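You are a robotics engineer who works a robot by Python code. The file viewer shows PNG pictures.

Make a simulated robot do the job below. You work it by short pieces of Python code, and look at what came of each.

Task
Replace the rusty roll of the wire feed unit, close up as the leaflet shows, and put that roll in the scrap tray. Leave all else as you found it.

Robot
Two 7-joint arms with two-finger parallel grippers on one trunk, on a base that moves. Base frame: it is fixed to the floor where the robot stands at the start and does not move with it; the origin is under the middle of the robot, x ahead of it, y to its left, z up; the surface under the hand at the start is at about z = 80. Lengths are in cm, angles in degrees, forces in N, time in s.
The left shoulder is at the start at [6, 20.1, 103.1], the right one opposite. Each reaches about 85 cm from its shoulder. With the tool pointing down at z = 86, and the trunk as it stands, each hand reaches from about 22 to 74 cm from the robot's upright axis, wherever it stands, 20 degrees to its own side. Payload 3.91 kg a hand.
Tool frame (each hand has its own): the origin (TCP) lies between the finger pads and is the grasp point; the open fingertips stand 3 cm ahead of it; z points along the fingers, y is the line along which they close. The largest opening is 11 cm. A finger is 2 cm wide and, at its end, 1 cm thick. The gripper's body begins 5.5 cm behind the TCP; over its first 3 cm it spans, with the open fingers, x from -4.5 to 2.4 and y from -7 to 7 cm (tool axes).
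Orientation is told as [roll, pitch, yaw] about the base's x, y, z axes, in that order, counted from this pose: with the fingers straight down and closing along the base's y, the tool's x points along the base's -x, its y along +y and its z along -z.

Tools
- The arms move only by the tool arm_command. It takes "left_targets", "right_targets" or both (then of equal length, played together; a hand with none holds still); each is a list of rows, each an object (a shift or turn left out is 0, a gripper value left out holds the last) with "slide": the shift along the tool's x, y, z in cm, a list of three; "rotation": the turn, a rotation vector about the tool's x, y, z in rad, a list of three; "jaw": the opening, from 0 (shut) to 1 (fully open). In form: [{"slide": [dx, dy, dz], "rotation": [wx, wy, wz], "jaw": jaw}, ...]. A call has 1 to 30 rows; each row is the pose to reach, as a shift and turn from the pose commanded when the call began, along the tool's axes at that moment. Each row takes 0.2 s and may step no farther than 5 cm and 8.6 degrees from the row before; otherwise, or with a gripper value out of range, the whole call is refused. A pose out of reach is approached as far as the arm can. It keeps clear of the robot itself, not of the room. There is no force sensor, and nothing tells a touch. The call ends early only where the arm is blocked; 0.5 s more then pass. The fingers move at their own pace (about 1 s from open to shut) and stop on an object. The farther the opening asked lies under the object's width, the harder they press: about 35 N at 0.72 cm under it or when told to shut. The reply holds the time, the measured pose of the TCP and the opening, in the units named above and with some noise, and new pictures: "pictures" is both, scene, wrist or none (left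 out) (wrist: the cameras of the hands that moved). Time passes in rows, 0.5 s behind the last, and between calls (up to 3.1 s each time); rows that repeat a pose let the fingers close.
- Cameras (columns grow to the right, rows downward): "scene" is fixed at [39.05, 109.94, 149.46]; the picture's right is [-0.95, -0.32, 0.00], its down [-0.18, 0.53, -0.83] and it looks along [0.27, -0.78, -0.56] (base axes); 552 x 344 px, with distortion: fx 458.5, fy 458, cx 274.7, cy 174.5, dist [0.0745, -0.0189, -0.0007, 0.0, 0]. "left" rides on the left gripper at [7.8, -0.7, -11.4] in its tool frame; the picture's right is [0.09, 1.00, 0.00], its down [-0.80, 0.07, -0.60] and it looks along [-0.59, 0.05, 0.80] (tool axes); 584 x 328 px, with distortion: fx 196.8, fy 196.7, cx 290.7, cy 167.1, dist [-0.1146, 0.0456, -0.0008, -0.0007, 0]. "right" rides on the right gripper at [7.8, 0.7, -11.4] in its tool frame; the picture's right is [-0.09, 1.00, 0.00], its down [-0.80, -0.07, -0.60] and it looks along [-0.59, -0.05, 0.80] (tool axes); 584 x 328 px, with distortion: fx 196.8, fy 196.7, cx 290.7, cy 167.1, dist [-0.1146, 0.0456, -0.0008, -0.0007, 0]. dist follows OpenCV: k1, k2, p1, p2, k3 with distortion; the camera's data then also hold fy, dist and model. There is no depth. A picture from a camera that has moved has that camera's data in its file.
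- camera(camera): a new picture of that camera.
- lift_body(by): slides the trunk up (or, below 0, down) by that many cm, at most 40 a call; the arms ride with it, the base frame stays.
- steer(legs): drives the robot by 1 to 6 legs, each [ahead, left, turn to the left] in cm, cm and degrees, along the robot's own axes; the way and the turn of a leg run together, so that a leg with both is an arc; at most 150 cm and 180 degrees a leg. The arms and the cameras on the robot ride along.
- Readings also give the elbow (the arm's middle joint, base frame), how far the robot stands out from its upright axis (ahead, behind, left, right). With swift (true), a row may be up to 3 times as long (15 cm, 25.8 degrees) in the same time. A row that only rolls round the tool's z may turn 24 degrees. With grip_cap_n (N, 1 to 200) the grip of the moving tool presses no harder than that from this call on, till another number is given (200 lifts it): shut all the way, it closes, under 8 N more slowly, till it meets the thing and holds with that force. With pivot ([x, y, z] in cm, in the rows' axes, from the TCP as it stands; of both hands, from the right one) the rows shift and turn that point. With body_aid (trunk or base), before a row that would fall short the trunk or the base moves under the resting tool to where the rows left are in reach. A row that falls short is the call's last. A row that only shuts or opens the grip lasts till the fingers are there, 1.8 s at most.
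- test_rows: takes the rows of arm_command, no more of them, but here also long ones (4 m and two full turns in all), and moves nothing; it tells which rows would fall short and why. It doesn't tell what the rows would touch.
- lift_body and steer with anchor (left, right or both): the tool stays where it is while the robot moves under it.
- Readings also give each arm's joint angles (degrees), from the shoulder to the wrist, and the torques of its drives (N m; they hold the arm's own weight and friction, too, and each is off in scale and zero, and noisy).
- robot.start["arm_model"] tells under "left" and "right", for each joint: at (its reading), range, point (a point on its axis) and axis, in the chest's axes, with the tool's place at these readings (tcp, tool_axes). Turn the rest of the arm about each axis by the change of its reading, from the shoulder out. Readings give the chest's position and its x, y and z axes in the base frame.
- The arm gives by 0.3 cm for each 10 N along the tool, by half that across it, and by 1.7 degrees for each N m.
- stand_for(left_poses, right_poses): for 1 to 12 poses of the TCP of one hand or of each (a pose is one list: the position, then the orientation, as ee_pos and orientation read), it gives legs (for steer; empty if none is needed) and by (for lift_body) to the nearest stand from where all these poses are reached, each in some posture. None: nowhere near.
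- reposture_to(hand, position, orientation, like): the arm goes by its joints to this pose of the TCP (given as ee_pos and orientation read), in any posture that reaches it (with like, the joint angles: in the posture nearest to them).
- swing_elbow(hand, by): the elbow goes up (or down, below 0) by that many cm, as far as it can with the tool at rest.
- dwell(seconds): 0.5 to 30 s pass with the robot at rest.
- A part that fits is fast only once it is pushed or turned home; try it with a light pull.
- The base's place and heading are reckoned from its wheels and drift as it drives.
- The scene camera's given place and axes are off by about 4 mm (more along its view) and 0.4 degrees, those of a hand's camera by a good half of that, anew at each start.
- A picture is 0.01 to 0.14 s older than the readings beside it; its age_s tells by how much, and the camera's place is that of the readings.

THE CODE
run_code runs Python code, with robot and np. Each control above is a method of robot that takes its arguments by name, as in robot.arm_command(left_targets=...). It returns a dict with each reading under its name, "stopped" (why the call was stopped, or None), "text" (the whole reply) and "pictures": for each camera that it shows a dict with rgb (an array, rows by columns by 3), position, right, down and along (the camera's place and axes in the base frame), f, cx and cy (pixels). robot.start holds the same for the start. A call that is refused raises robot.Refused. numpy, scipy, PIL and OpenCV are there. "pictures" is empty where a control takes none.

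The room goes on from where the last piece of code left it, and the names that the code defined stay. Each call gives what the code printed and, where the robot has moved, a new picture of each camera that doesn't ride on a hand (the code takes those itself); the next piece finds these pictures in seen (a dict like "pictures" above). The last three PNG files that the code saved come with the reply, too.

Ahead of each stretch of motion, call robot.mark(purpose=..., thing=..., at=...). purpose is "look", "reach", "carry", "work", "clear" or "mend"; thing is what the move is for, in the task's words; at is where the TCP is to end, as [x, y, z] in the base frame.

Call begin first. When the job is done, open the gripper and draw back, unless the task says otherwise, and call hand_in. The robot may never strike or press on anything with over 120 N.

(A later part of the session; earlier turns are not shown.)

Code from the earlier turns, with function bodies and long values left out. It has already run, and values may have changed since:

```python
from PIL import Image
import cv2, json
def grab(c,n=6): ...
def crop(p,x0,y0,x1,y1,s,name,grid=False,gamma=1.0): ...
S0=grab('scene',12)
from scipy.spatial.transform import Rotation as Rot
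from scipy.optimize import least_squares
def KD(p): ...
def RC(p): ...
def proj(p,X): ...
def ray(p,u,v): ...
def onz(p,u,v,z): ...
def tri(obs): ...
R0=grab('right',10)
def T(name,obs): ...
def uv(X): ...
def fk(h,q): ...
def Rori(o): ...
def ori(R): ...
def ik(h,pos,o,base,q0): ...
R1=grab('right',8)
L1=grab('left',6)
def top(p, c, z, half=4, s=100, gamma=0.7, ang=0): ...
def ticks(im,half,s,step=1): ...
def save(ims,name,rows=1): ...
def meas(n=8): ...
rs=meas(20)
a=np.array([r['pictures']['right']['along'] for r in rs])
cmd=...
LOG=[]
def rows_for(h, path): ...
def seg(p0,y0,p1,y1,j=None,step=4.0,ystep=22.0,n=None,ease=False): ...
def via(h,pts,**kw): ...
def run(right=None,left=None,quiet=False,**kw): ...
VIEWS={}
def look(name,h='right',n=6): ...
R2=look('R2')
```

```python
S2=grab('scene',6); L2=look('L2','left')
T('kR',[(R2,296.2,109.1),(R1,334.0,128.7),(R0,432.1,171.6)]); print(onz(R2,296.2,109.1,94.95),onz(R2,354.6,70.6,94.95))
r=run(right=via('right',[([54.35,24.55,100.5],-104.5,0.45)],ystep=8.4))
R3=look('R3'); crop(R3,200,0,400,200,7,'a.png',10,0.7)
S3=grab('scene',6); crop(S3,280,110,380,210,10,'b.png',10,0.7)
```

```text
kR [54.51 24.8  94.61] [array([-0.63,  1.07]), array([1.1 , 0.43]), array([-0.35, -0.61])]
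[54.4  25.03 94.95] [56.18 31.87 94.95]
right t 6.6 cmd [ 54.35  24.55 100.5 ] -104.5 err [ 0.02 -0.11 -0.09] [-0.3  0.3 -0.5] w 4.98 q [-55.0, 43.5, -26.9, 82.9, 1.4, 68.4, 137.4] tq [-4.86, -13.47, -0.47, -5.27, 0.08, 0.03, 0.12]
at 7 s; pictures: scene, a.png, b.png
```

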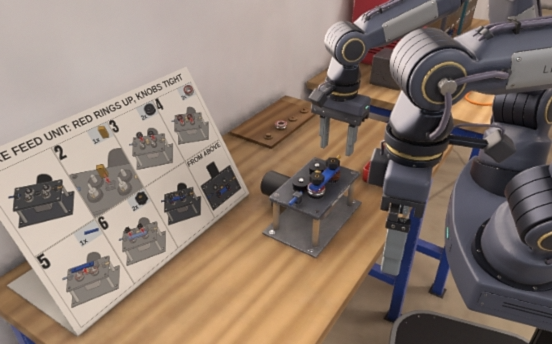

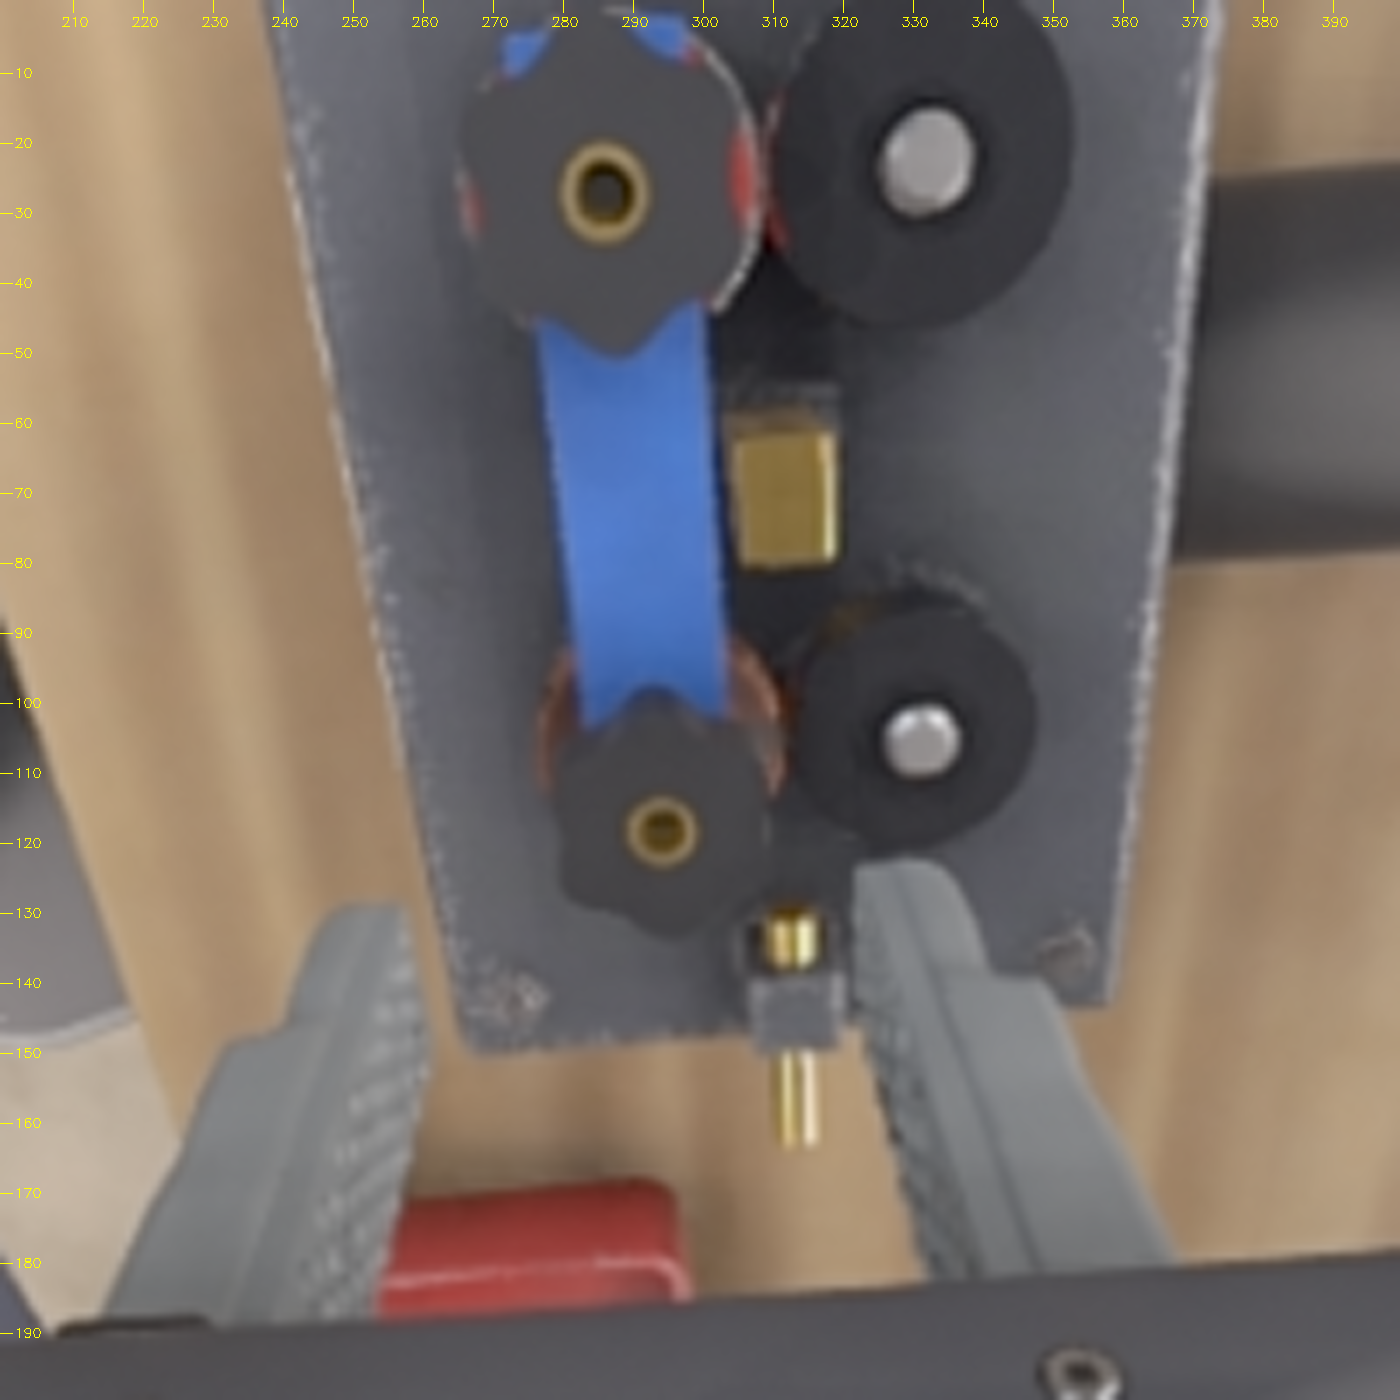

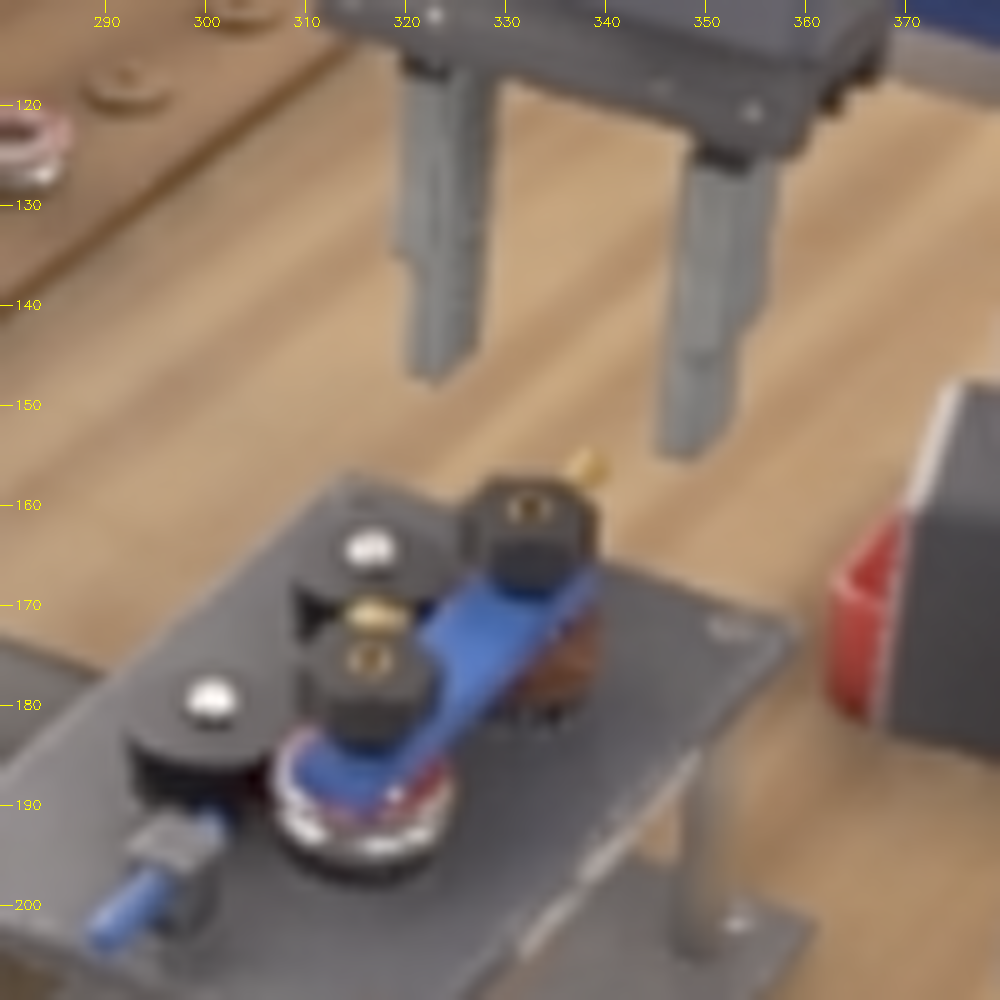

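```python
from scipy import ndimage as ndi
def ringfit(p,c,z,r0=0.55,kind='brass',half=1.2,s=50,dbg=None):
    c=np.array(c[:2],float)
    for it in range(3):
        im=top(p,c,z,half,s,1.0).astype(float)
        f=(im[...,0]-im[...,2]) if kind=='brass' else im.mean(2)
        n=im.shape[0]; pts=[]
        for a in np.radians(np.arange(0,360,7.5)):
            rr=np.arange(r0-0.22,r0+0.3,0.005)
            x=rr*np.cos(a);y=rr*np.sin(a)
            v=ndi.map_coordinates(f,[n/2-0.5-x*s,n/2-0.5-y*s],order=1)
            g=np.gradient(ndi.gaussian_filter1d(v,6)); k=np.argmin(g); pts.append([x[k],y[k]])
        pts=np.array(pts)
        sol=least_squares(lambda w:np.hypot(*(pts-w[:2]).T)-w[2],[0,0,r0],loss='soft_l1',f_scale=0.02)
        c=c+sol.x[:2]
    return proj(p,[c[0],c[1],z])[0],sol.x[2],np.std(sol.fun)
OBS={}
def addobs(vn,ln,uv0,z,kind='brass',r0=0.52,auto=True):
    p=VIEWS[vn]
    if auto:
        q,rad,sd=ringfit(p,onz(p,*uv0,z),z,r0,kind); print(vn,ln,q,'r',round(rad,3),round(sd,3))
    else: q=np.array(uv0,float)
    OBS[(vn,ln)]=q
R0['hand']='right';R1['hand']='right';L1['hand']='left';VIEWS['R0']=R0;S0['hand']='scene';VIEWS['S0']=S0
addobs('R0','kR',(432.1,171.6),94.9);addobs('R0','kL',(462.8,176.1),94.9);addobs('R0','pL',(443.6,182.4),92.4,auto=False)
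addobs('R1','kR',(334,128.7),94.9);addobs('R1','pR',(325.4,141.8),92.4,auto=False);addobs('R1','g',(348.7,137.2),93,auto=False)
addobs('R2','kR',(296.2,109.1),94.9);addobs('R2','kL',(354.6,70.6),94.9);addobs('R2','pR',(312.3,125.7),92.4,auto=False);addobs('R2','pL',(362.6,94.5),92.4,auto=False);addobs('R2','g',(330,99.6),93,auto=False)
addobs('R3','kR',(294.1,118.4),94.9);addobs('R3','kL',(285.8,27),94.9);addobs('R3','pR',(331.2,105.6),92.4,auto=False);addobs('R3','pL',(332.6,22),92.4,auto=False);addobs('R3','g',(311.7,70.8),93,auto=False)
for ln,q in dict(kR=(332.4,160.3),kL=(316.6,175.5),pR=(316.5,164.3),pL=(300.6,179.3),g=(317.3,171)).items(): addobs('S0',ln,q,0,auto=False)
for vn in ['R1','R2','R3']:
    p=VIEWS[vn]; pc,Rc,_=p['cmd']; print(vn,Rc.T@(p['position']-pc),(RC(p)@Rc).round(3).tolist())
crop(R3,225,115,345,165,13,'a.png',5,0.7)
crop(R1,180,110,410,170,7,'b.png',5,0.7)
```

```text
R0 kR [432.4  171.79] r 0.487 0.069
R0 kL [462.76 176.05] r 0.487 0.077
R1 kR [334.04 128.92] r 0.525 0.052
R2 kR [296.35 109.18] r 0.486 0.023
R2 kL [354.56  70.8 ] r 0.469 0.015
R3 kR [294.05 118.33] r 0.464 0.017
R3 kL [285.86  27.13] r 0.452 0.01
R1 [  7.7    0.71 -11.27] [[-0.09, 0.996, 0.002], [-0.802, -0.071, -0.593], [-0.59, -0.055, 0.805]]
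R2 [  7.92   0.54 -11.4 ] [[-0.092, 0.996, 0.003], [-0.8, -0.072, -0.595], [-0.592, -0.057, 0.804]]
R3 [  7.7    0.8  -11.14] [[-0.096, 0.995, 0.003], [-0.798, -0.075, -0.599], [-0.596, -0.06, 0.801]]
at 7 s; pictures: a.png, b.png
```

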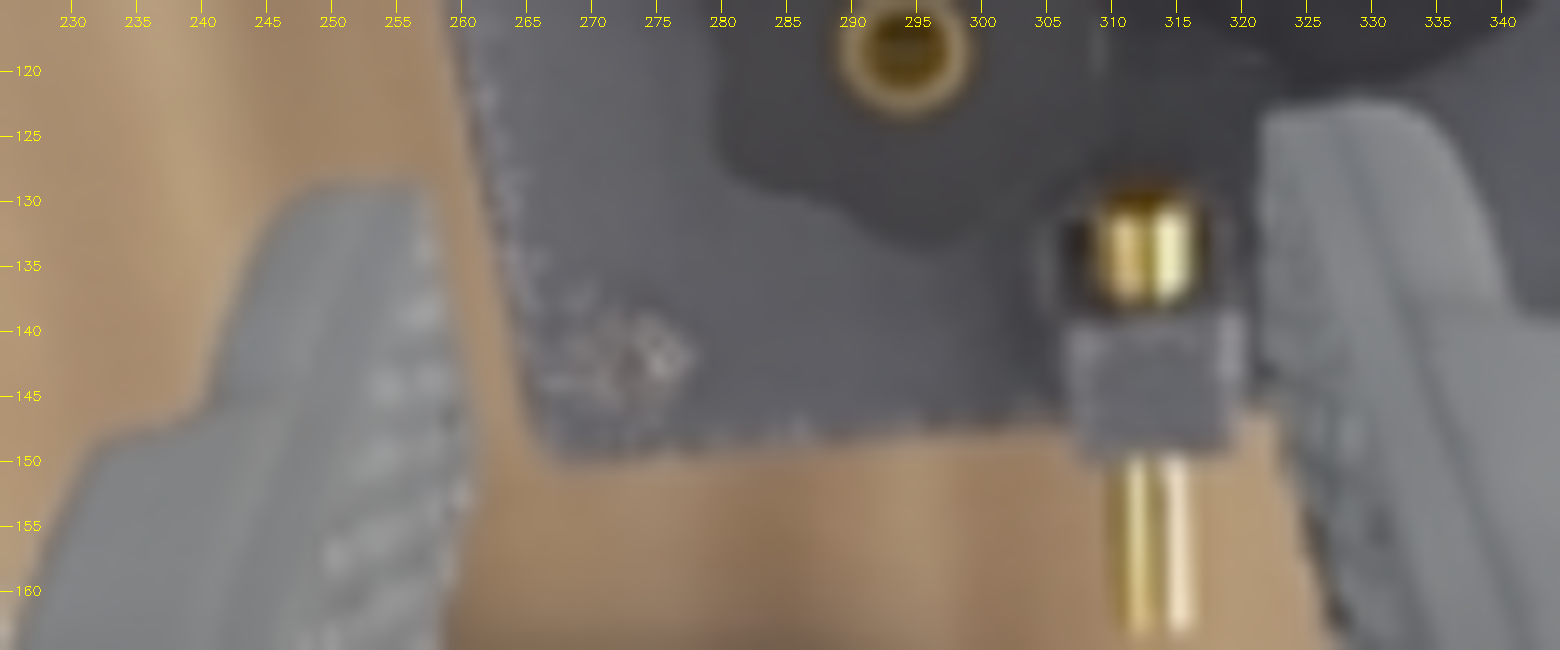

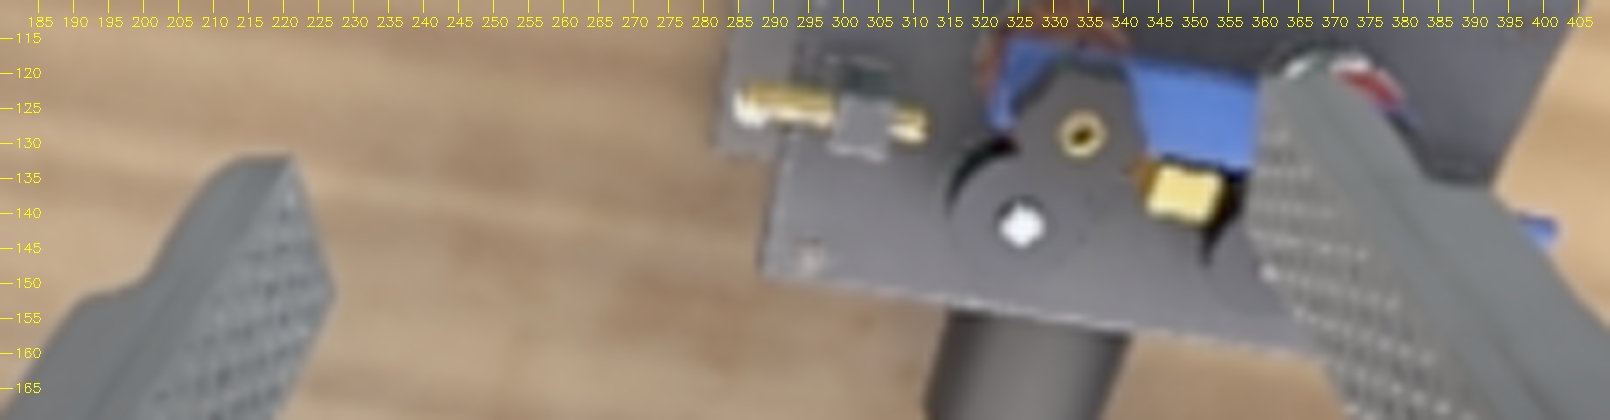

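```python
MN={'right':(np.array([7.8,0.7,-11.4]),RC(dict(right=[-0.0885,0.9961,0.0],down=[-0.8006,-0.0711,-0.595],along=[-0.5927,-0.0527,0.8037])))}
MN['left']=(np.array([7.8,-0.7,-11.4]),RC(dict(right=[0.0885,0.9961,0.0],down=[-0.8006,0.0711,-0.595],along=[-0.5927,0.0527,0.8037])))
def toolpose(p):
    t,Rm=MN[p['hand']]; Rt=RC(p).T@Rm; return p['position']-Rt@t,Rt
for vn in ['R0','R1','R2','R3']:
    a,b=toolpose(VIEWS[vn]); print(vn,a,ori(b))
for l in LOG: print(l[0],l[3][l[0]+'_ee_pos'],l[3][l[0]+'_orientation'])
def mkcam(h,pos,Rt,m):
    t,Rm=MN[h]; Rc=(Rot.from_rotvec(m[3:6]).as_matrix()@Rm.T).T@Rt.T
    d=dict(R0); d.update(position=pos+Rt@(t+m[:3]),right=Rc[0],down=Rc[1],along=Rc[2]); return d
TIPS=[((1,-1,4.95),(257.3,128.7)),((1,1,4.95),(321.6,122.9)),((1,-1,11),(221,131.5)),((1,1,11),(360,120)),((-1,-1,11),(227.5,151)),((-1,1,11),(357.5,141.5)),((-1,-1,4.95),(261.3,148)),((-1,1,4.95),(321.7,143)),((1,-1,7.7),(241,129.8)),((1,1,7.7),(339.7,121.5)),((-1,-1,7.7),(246,149.5))]
c0=mkcam('right',np.zeros(3),np.eye(3),np.zeros(6))
for (sx,sy,w),q in TIPS: print(sx,sy,w,proj(c0,[sx,sy*w/2,3])[0]-q)
```

```text
R0 [ 37.79  -1.25 111.96] [-0.07  0.07  0.02]
R1 [ 48.17  18.27 111.85] [-0.09  0.21  0.03]
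R2 [ 54.1   24.48 104.5 ] [ -0.18   0.   -44.72]
R3 [ 54.32  24.41 100.27] [  -0.2    -0.24 -104.91]
right [54.23, 24.5, 104.72] [-0.2, 0.0, -44.8]
left [38.8, 61.88, 111.37] [-0.1, 0.1, 0.1]
right [54.37, 24.44, 100.41] [-0.2, -0.4, -105.0]
1 -1 4.95 [1.64 2.46]
1 1 4.95 [-1.06  3.27]
1 -1 11 [1.89 2.96]
1 1 11 [-1.6   3.49]
-1 -1 11 [1.81 3.78]
-1 1 11 [-1.57  3.71]
-1 -1 4.95 [1.81 4.08]
-1 1 4.95 [-1.09  4.74]
1 -1 7.7 [1.34 2.85]
1 1 7.7 [-1.89  3.42]
-1 -1 7.7 [1.56 3.81]
at 7 s; pictures: none, as the robot has not moved
```

```python
LM0=dict(kR=[54.35,24.6,94.9],kL=[56.2,31.6,94.9],pR=[58.1,23.6,92.4],pL=[59.9,30.6,92.4],g=[57.1,27.6,93])
POSE={}
def setpose(vn,r=None,sig=(0.07,0.15)):
    a,b=toolpose(VIEWS[vn])
    if r is not None:
        h=VIEWS[vn]['hand']; a=(a+np.array(r[h+'_ee_pos']))/2
        b=Rot.from_matrix([b,Rori(r[h+'_orientation'])]).mean().as_matrix()
    POSE[vn]=(a,b,sig)
setpose('R0',robot.start,(0.25,0.3)); setpose('R1'); setpose('R2',LOG[0][3]); setpose('R3',LOG[2][3])
POSE['R1']=((POSE['R1'][0]+[48.06,18.33,112.02])/2,POSE['R1'][1],(0.07,0.15))
def bundle(usetips=True,verbose=True):
    lns=sorted({l for v,l in OBS}); vns=sorted({v for v,l in OBS if VIEWS[v]['hand']=='right'})
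    def unpack(x):
        m=x[:6]; s=x[6:12]; tp=x[12:15]; L=dict(zip(lns,x[15:15+3*len(lns)].reshape(-1,3))); D=dict(zip(vns,x[15+3*len(lns):].reshape(-1,6)))
        C={}
        for v in vns:
            a,b,_=POSE[v]; C[v]=mkcam('right',a+D[v][:3],Rot.from_rotvec(D[v][3:]).as_matrix()@b,m)
        Rs=RC(S0)@Rot.from_rotvec(s[3:]).as_matrix().T; d=dict(S0); d.update(position=S0['position']+s[:3],right=Rs[0],down=Rs[1],along=Rs[2]); C['S0']=d
        return m,s,tp,L,D,C
    def f(x):
        m,s,tp,L,D,C=unpack(x); res=[m[:3]/0.2,np.degrees(m[3:])/0.25,s[:3]/0.5,np.degrees(s[3:])/0.4,(tp-[1,0.1,3])/[0.1,0.1,0.1]]
        for v in vns: res+=[D[v][:3]/POSE[v][2][0],np.degrees(D[v][3:])/POSE[v][2][1]]
        for (v,l),q in OBS.items():
            if v in C: res.append((proj(C[v],L[l])[0]-q)/(0.2 if l[0]=='k' else 0.4))
        if usetips:
            c=mkcam('right',np.zeros(3),np.eye(3),m)
            for (sx,sy,w),q in TIPS: res.append((proj(c,[sx*tp[0],sy*(w/2+tp[1]),tp[2]])[0]-q)/0.7)
        return np.concatenate(res)
    x0=np.r_[np.zeros(12),[1,0.1,3],np.concatenate([LM0[l] for l in lns]),np.zeros(6*len(vns))]
    s_=least_squares(f,x0,x_scale='jac',loss='soft_l1',f_scale=2); m,s,tp,L,D,C=unpack(s_.x)
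    sd=np.sqrt(np.diag(np.linalg.pinv(s_.jac.T@s_.jac)))
    if verbose:
        print('cost',round(s_.cost,1),'mount',m[:3],np.degrees(m[3:]),'sd',sd[:3],'tip',tp,'scene',s[:3],np.degrees(s[3:]))
        for i,l in enumerate(lns): print(' ',l,L[l],sd[15+3*i:18+3*i])
        for v in vns: print(' ',v,POSE[v][0]+D[v][:3],D[v][:3],np.degrees(D[v][3:]))
    return m,L,C
bundle(False); M,LM,CAM=bundle(True)
```

```text
cost 6.3 mount [-0.25 -0.02 -0.  ] [-0.05 -0.23 -0.01] sd [0.13 0.1  0.2 ] tip [1.  0.1 3. ] scene [ 0.13  0.2  -0.02] [0.1  0.05 0.16]
  g [57.51 27.73 93.03] [0.08 0.09 0.29]
  kL [56.61 31.64 94.72] [0.08 0.1  0.26]
  kR [54.8  24.71 94.76] [0.07 0.08 0.26]
  pL [60.31 30.7  92.26] [0.09 0.11 0.28]
  pR [58.49 23.74 92.28] [0.08 0.09 0.29]
  R0 [ 37.71  -1.28 111.78] [-0.03 -0.03 -0.15] [-0.09  0.08 -0.13]
  R1 [ 48.13  18.32 111.95] [0.01 0.02 0.02] [ 0.05 -0.04  0.  ]
  R2 [ 54.16  24.48 104.6 ] [-0.01 -0.01 -0.01] [-0.   -0.01 -0.01]
  R3 [ 54.33  24.42 100.35] [-0.01 -0.01  0.  ] [-0.02  0.01  0.04]
cost 8.0 mount [-0.25 -0.03 -0.02] [-0.06 -0.22 -0.  ] sd [0.09 0.06 0.13] tip [0.94 0.1  3.  ] scene [ 0.13  0.19 -0.01] [0.09 0.05 0.16]
  g [57.5  27.72 93.05] [0.07 0.07 0.2 ]
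  kL [56.6  31.63 94.74] [0.06 0.07 0.17]
  kR [54.79 24.7  94.77] [0.05 0.06 0.16]
  pL [60.3  30.68 92.27] [0.08 0.08 0.19]
  pR [58.48 23.73 92.29] [0.07 0.08 0.2 ]
  R0 [ 37.7   -1.27 111.78] [-0.04 -0.02 -0.15] [-0.09  0.09 -0.12]
  R1 [ 48.12  18.32 111.95] [0.01 0.02 0.01] [ 0.05 -0.03  0.01]
  R2 [ 54.16  24.48 104.6 ] [-0.01 -0.01 -0.01] [ 0.   -0.01 -0.01]
  R3 [ 54.34  24.41 100.35] [-0.   -0.02  0.  ] [-0.02  0.01  0.04]
at 7 s; pictures: none, as the robot has not moved
```

```python
T('bar FR',[(CAM['R2'],279.7,101.8),(CAM['R1'],323.2,115.3)])
T('bar FL',[(CAM['R2'],357.7,49.3),(CAM['R3'],271.3,4.6)])
T('plate BR',[(CAM['R2'],291.5,158.5),(CAM['R3'],358,143),(CAM['R1'],288,149)])
T('plate FR',[(CAM['R2'],240,97.5),(CAM['R3'],266.5,150.3)])
for v in CAM:
    if v!='S0': CAM[v]['rgb']=VIEWS[v]['rgb']
mid=(LM['kR']+LM['kL'])/2; ANG=np.degrees(np.arctan2(*(LM['kL']-LM['kR'])[[1,0]]))-90; print(mid,ANG,np.linalg.norm(LM['kL']-LM['kR']))
save([ticks(top(CAM[v],mid,92.6,6,60,0.7,ANG),6,60) for v in ['R2','R3']],'a.png')
save([ticks(top(CAM[v],LM[k],94.75,2.5,100,0.7,ANG),2.5,100) for v in ['R2','R3'] for k in ['kL','kR']],'b.png',2)
# side profile in the scene picture
c=crop(S0,300,150,345,200,24,'c.png',5,0.6)
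for k in ['kL','kR']:
    for z in [94.75,93.5,92.6]:
        for a in range(0,360,6):
            q=proj(CAM['S0'],[LM[k][0]+1.5*np.cos(np.radians(a)),LM[k][1]+1.5*np.sin(np.radians(a)),z])[0]
            if 30<a<190: cv2.circle(c,(int((q[0]-300+.5)*24),int((q[1]-150+.5)*24)),2,(0,255,0),-1)
Image.fromarray(c).save('c.png')
```

```text
bar FR [53.37 23.36 92.15] [array([0.23, 0.65]), array([ 0.22, -0.46])]
bar FL [56.01 33.45 92.29] [array([ 0.04, -0.05]), array([0.04, 0.08])]
plate BR [60.86 16.71 89.82] [array([-0.07, -0.01]), array([0.34, 0.11]), array([ 0.11, -0.17])]
plate FR [49.24 19.77 89.82] [array([-0.08,  0.32]), array([-0.21, -0.25])]
[55.7  28.17 94.76] -14.670048948776852 7.15729556184662
at 7 s; pictures: a.png, b.png, c.png
```

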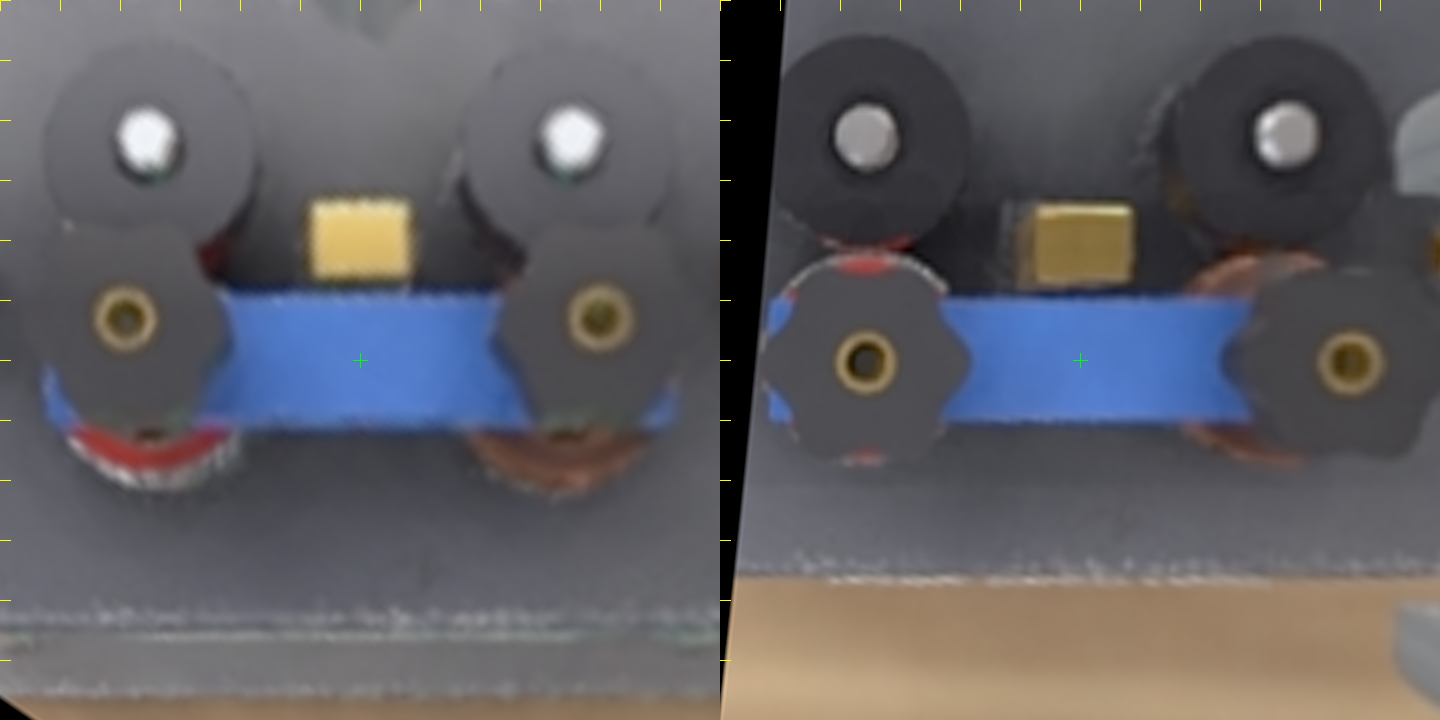

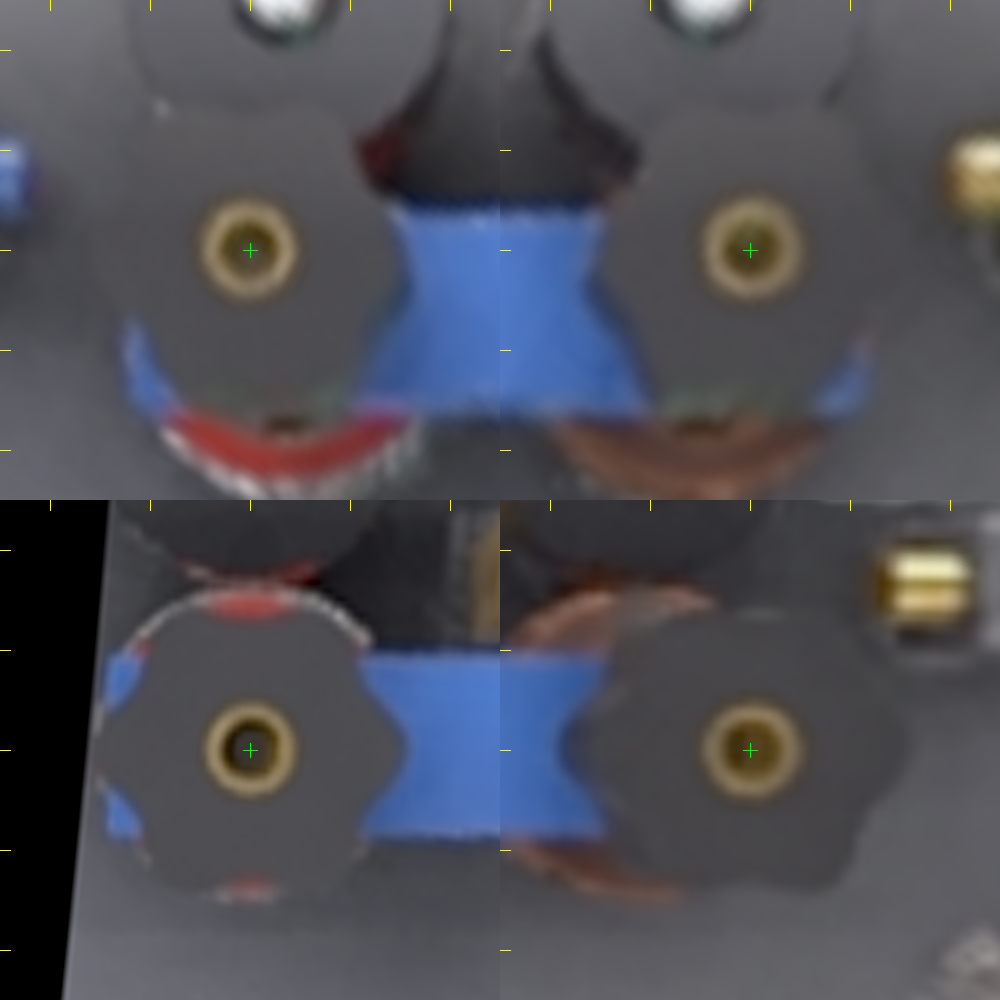

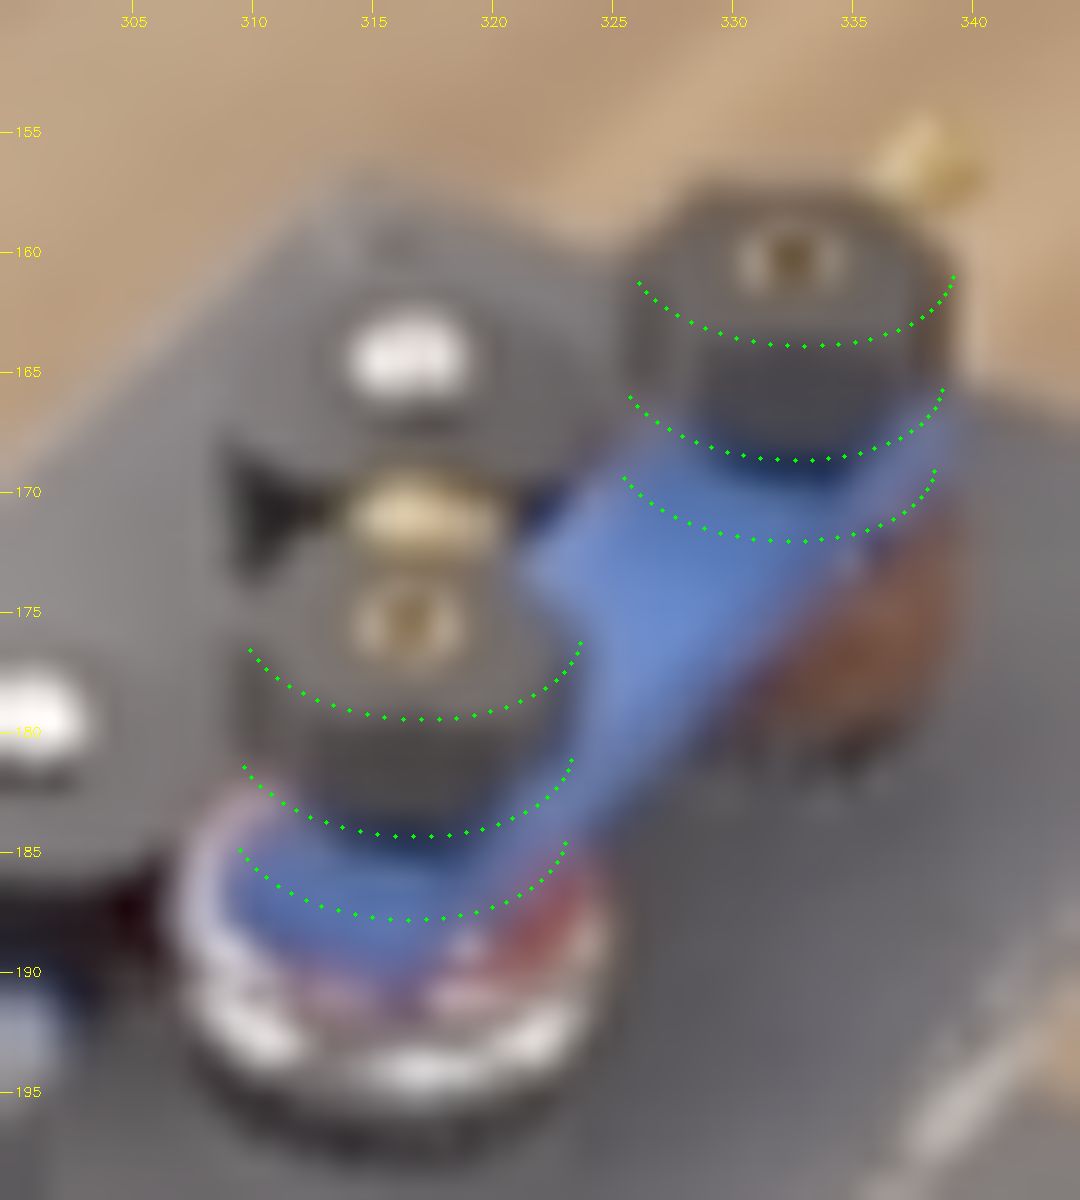

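```python
cmd['right'][0]=cmd['right'][0]+np.array([-0.07,-0.10,-0.03])
kR=LM['kR'].copy(); kL=LM['kL'].copy()
ZK=96.45
r=run(right=via('right',[([kR[0],kR[1],98.4],-104.5,0.40),([kR[0],kR[1],ZK],-104.5,0.40)],step=2.5))
def cam(vn,r=None):
    p=VIEWS[vn]; setpose(vn,r); a,b,_=POSE[vn]; c=mkcam('right',a,b,M); c['rgb']=p['rgb']; CAM[vn]=c; return c
CT=mkcam('right',np.zeros(3),np.eye(3),M)   # camera in the tool frame
def intool(q,z):
    return onz(CT,q[0],q[1],z)
R4=look('R4'); c=cam('R4',r)
q,rad,sd=ringfit(c,kR,94.76,0.48); print(q,rad,onz(c,*q,94.76),'in tool',intool(q,ZK-94.76))
crop(R4,220,30,370,190,7,'a.png',10,0.7)
```

```text
right t 7.5 cmd [54.79 24.7  96.45] -104.5 err [-0.01 -0.05  0.05] [0.1 0.2 0. ] w 4.38 q [-53.2, 46.9, -26.1, 85.3, 2.4, 62.2, 136.1] tq [-4.7, -14.98, -0.37, -4.74, 0.0, 0.03, 0.12]
[289.54 144.32] 0.4604104616430983 [54.74 24.69 94.76] in tool [-0.02 -0.07  1.69]
at 8 s; pictures: scene, a.png
```

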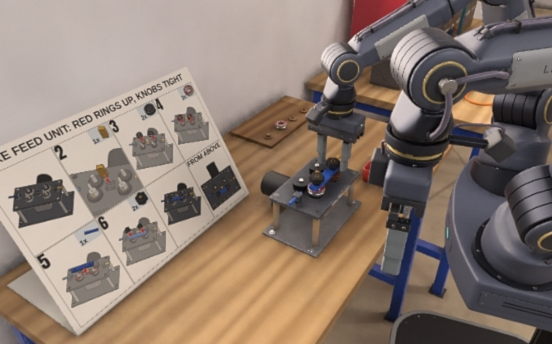

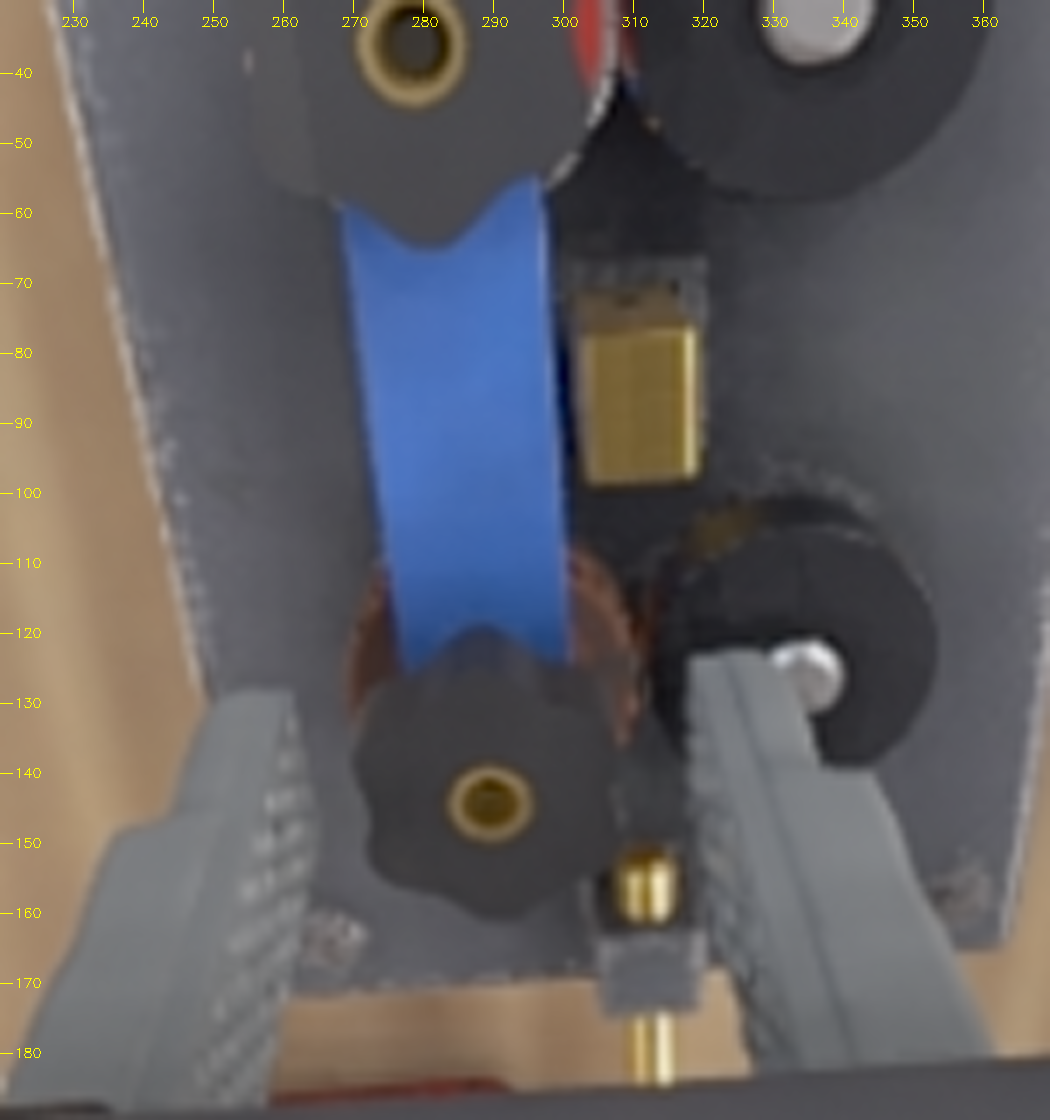

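```python
for ln,q in dict(kR=(289.5,144.3),kL=(278.5,36.3)).items(): addobs('R4',ln,q,94.76,r0=0.47)
addobs('R4','g',(310.8,87.7),0,auto=False)
JG=0.17
P=cmd['right'][0].copy()
r=run(right=[(P,-104.5,JG)])
def kin(name,zt=1.69):
    p=look(name); c=dict(CT); c['rgb']=p['rgb']
    # tool frame has z down: use a mirrored frame (x,-y,-z) so that top() works
    F=np.diag([1.,-1,-1]); c.update(position=F@CT['position'],right=F@CT['right'],down=F@CT['down'],along=F@CT['along'])
    q,rad,sd=ringfit(c,[0,0],-zt,0.47); print(name,'ring px',q,'r',round(rad,3),'sd',round(sd,3),'in tool',intool(q,zt)); return q
qK0=kin('G0')
robot.mark(purpose='work',thing='right knob',at=[float(x) for x in P])
r=run(right=via('right',[(P+[0,0,0.03],-44.5,JG)],ystep=8.4))
kin('G1')
save([crop(VIEWS[v],230,80,360,190,6,'t.png',10,0.7) for v in ['G0','G1']],'a.png')
```

```text
R4 kR [289.52 144.36] r 0.458 0.013
R4 kL [278.38  36.03] r 0.446 0.005
right t 8.3 cmd [54.79 24.7  96.45] -104.5 err [-0.06 -0.05  0.08] [0.1 0.2 0. ] w 2.96 q [-53.1, 46.9, -26.0, 85.1, 2.5, 62.5, 136.1] tq [-4.01, -14.73, -0.94, -5.64, -0.28, -0.41, 0.11]
G0 ring px [290.44 143.98] r 0.465 sd 0.013 in tool [ 0.   -0.    1.69]
right t 10.4 cmd [54.79 24.7  96.48] -44.5 err [-0.03 -0.03  0.07] [-0.1  0.1  0. ] w 2.96 q [-44.4, 44.7, -11.8, 85.1, -9.0, 63.0, 84.6] tq [-5.71, -16.51, 1.69, -6.81, 0.35, -0.11, 0.05]
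G1 ring px [290.32 143.96] r 0.475 sd 0.011 in tool [ 0.01 -0.01  1.69]
at 10 s; pictures: scene, t.png, a.png
```

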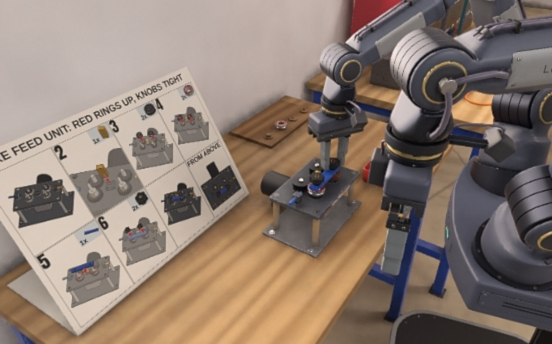

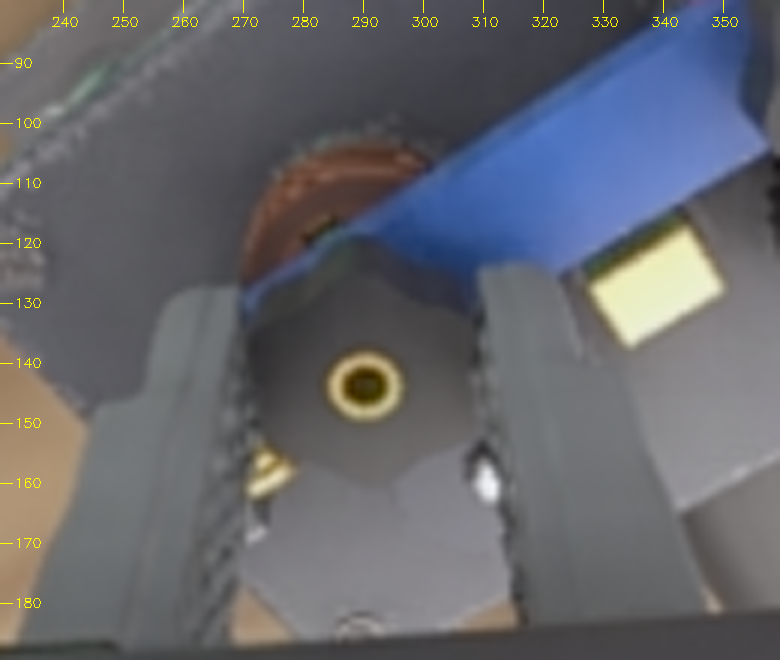

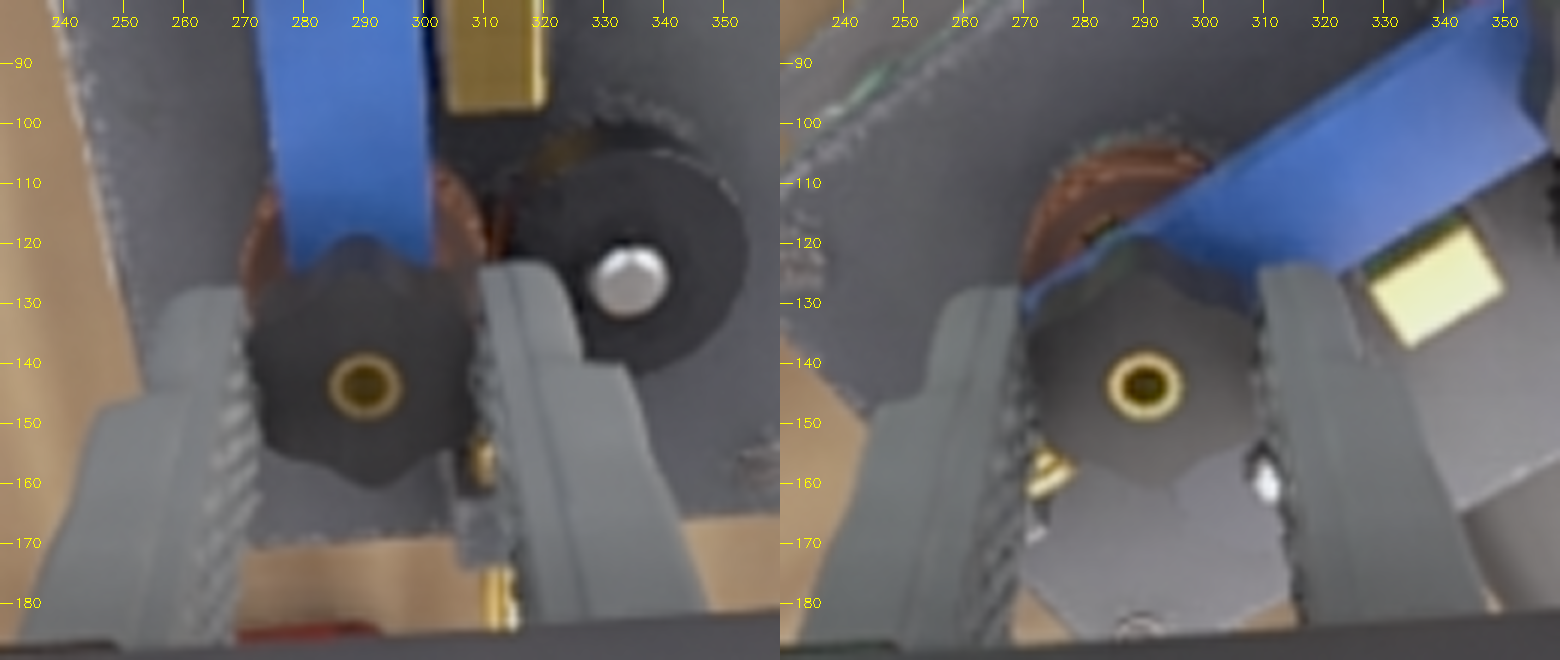

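```python
def tryrun(paths,**kw):
    for p in paths:
        try: return run(right=p,**kw)
        except robot.Refused as e: print('refused',e)
tgt=P+[0,0,0.2]
path=via('right',[(tgt,195.5,JG)],ystep=22)
print(robot.test_rows(right_targets=rows_for('right',path))['text'])
r=tryrun([path,via('right',[(tgt,195.5,JG)],ystep=8.4)])
print(r['right_elbow'])
kin('G2')
crop(VIEWS['G2'],200,30,400,190,6,'a.png',10,0.7)
S=grab('scene',6); crop(S,290,130,360,200,14,'b.png',5,0.7)
```

```text
right hand would fall short: row 9, 10 (row 9: joint 6, 7 at its end (1 is at the shoulder); short by 0.0 cm and 22.0 degrees; another posture of the arm reaches the last pose; with body_aid the robot looks for a place from which the rows are in reach)
right t 13.0 cmd [54.79 24.7  96.65] 195.5 err [-0.08  0.13 -0.05] [0.1 0.1 0.3] w 2.96 q [-11.8, 50.9, 40.4, 85.2, -46.2, 75.7, -130.2] tq [-5.12, -19.32, 5.43, -6.75, -0.94, -0.03, 0.04]
[42.21, -2.61, 125.01]
G2 ring px [290.39 143.95] r 0.47 sd 0.012 in tool [ 0.01 -0.01  1.69]
at 13 s; pictures: scene, a.png, b.png
```

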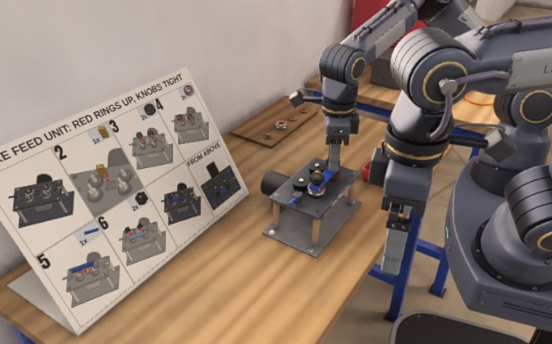

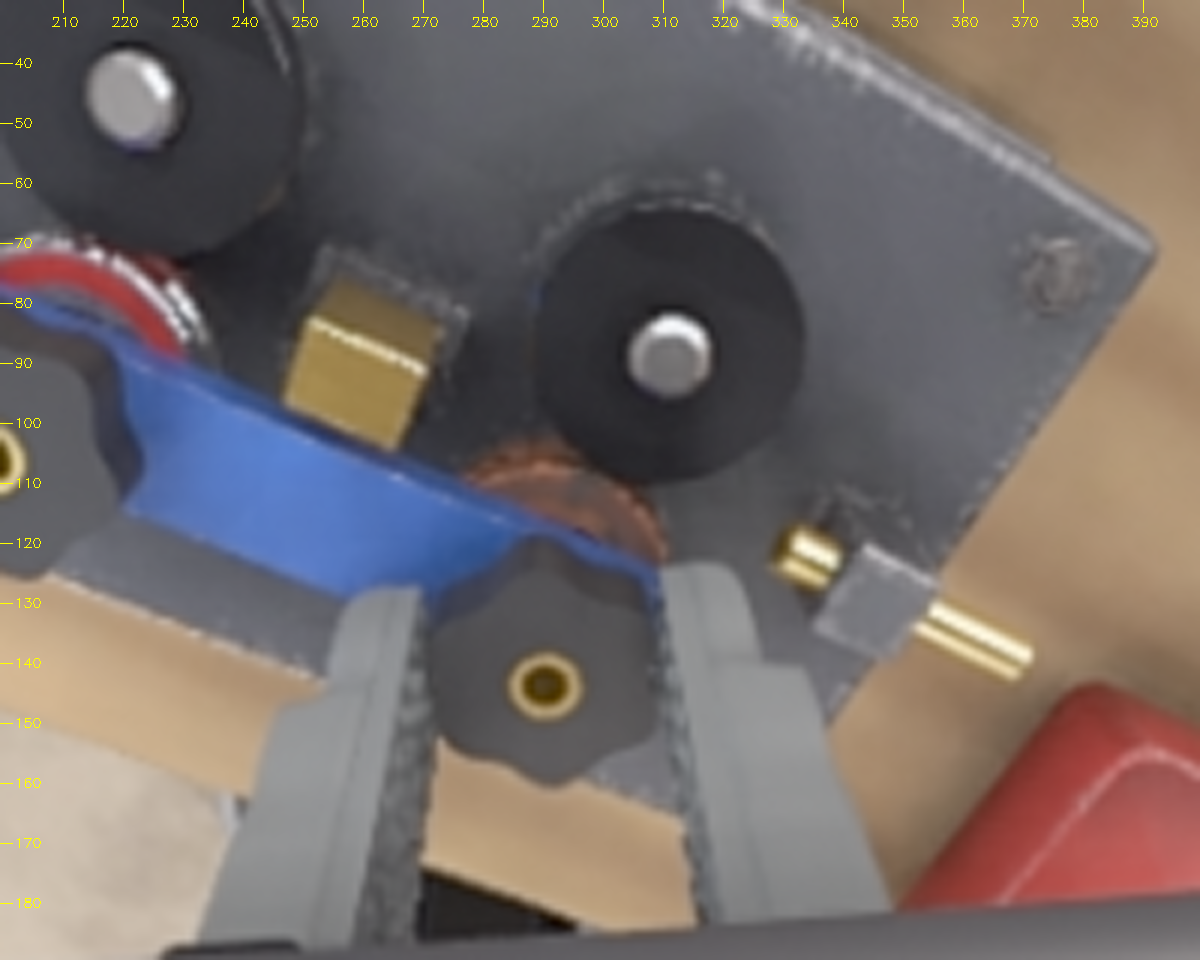

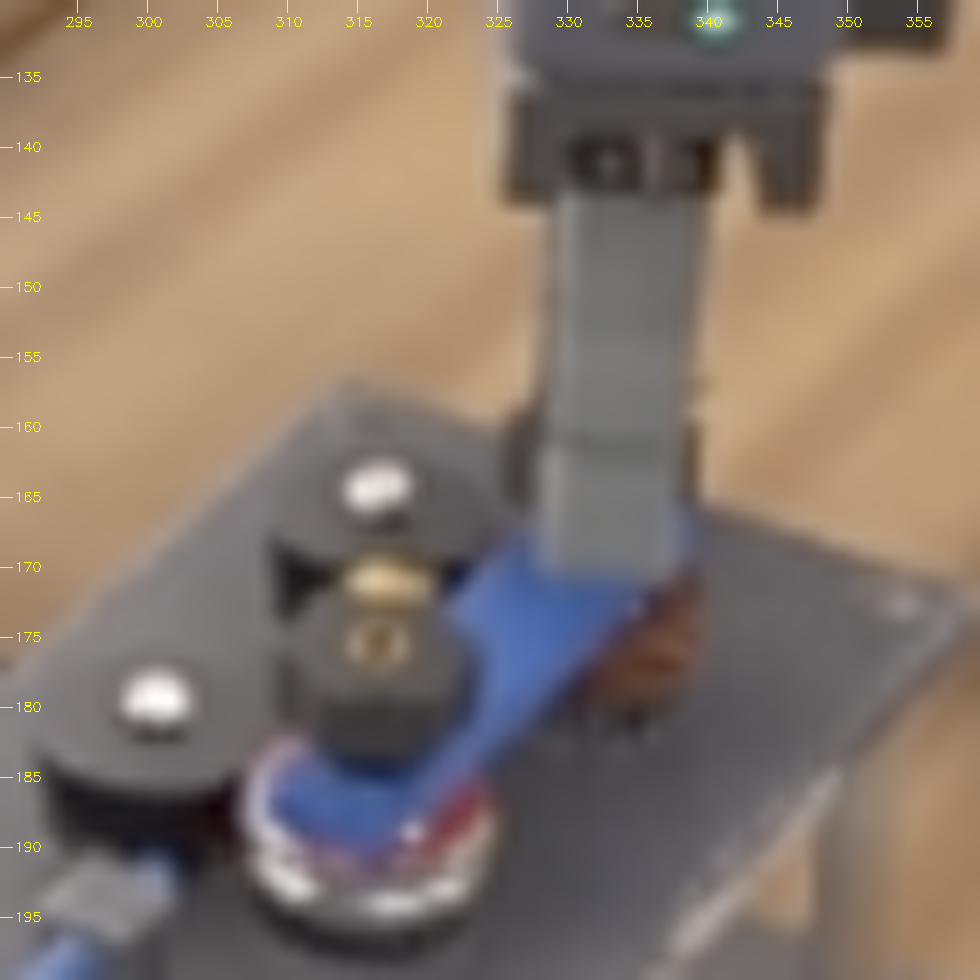

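```python
r=run(right=[(P+[0,0,0.55],195.5,JG)])
kin('G3')
def shift(a,b,box):
    x0,y0,x1,y1=box
    A=VIEWS[a]['rgb'].mean(2).astype(np.float32);B=VIEWS[b]['rgb'].mean(2).astype(np.float32)
    W=np.float32([[1,0,x0],[0,1,y0]])
    cc,W=cv2.findTransformECC(A[y0:y1,x0:x1].copy(),B,W,cv2.MOTION_TRANSLATION,(3,200,1e-6),None,1)
    return np.array([W[0,2]-x0,W[1,2]-y0]),round(cc,3)
print(shift('G2','G3',(298,76,324,102)),shift('G2','G3',(208,32,236,60)),shift('G2','G3',(335,115,375,148)))
c=cam('G2'); 
for X in [LM['pR'],LM['pL']]: print(proj(c,X-[0,0,0.35])-proj(c,X))
```

```text
right t 13.3 cmd [54.79 24.7  97.  ] 195.5 err [-0.08  0.13 -0.4 ] [0.  0.2 0.4] w 2.96 q [-11.7, 50.7, 40.5, 85.3, -46.1, 75.7, -130.2] tq [-5.22, -23.11, 6.22, -6.9, -0.75, 0.63, 0.02]
G3 ring px [290.4  143.97] r 0.469 sd 0.013 in tool [ 0.   -0.    1.69]
(array([0.11, 0.02], dtype=float32), 0.997) (array([ 0.21, -0.26], dtype=float32), 0.996) (array([-0.02,  0.18], dtype=float32), 0.996)
[[-0.44 -1.17]]
[[ 1.42 -0.38]]
at 13 s; pictures: scene
```

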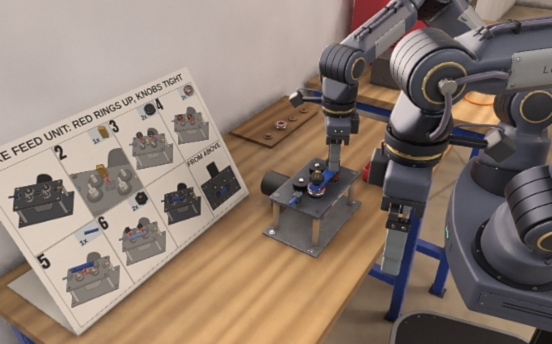

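```python
JO=0.37
def roll(p0,y0,p1,y1,j): return seg(p0,y0,p1,y1,j,ystep=23.0)
z1=P+[0,0,0.1]
r=run(right=[(z1,195.5,JG),(z1,195.5,JO)]+roll(z1,195.5,z1,-104.5,JO))
q=kin('G4')
r=run(right=[(z1,-104.5,JG)]+roll(z1+[0,0,0.15],-104.5,z1+[0,0,0.4],225.5,JG))
kin('G5')
save([crop(VIEWS[v],230,80,360,190,6,'t.png',10,0.7) for v in ['G4','G5']],'a.png')
```

```text
right t 17.4 cmd [54.79 24.7  96.55] -104.5 err [-0.   -0.    0.05] [-0.1  0.2 -0.3] w 4.1 q [-53.8, 47.0, -26.9, 85.1, 3.0, 62.6, 136.0] tq [-4.78, -14.31, -0.39, -5.06, 0.03, 0.1, 0.11]
G4 ring px [289.82 144.06] r 0.462 sd 0.012 in tool [ 0.   -0.05  1.69]
right t 21.5 cmd [54.79 24.7  96.95] 225.5 err [-0.11  0.04 -0.23] [-0.2 -0.2  0. ] w 2.98 q [-8.7, 52.9, 46.3, 85.4, -50.6, 78.3, -157.2] tq [-5.68, -20.74, 6.57, -6.57, -0.74, 0.39, 0.04]
G5 ring px [290.42 143.76] r 0.469 sd 0.013 in tool [ 0.02 -0.    1.69]
at 21 s; pictures: scene, t.png, a.png
```

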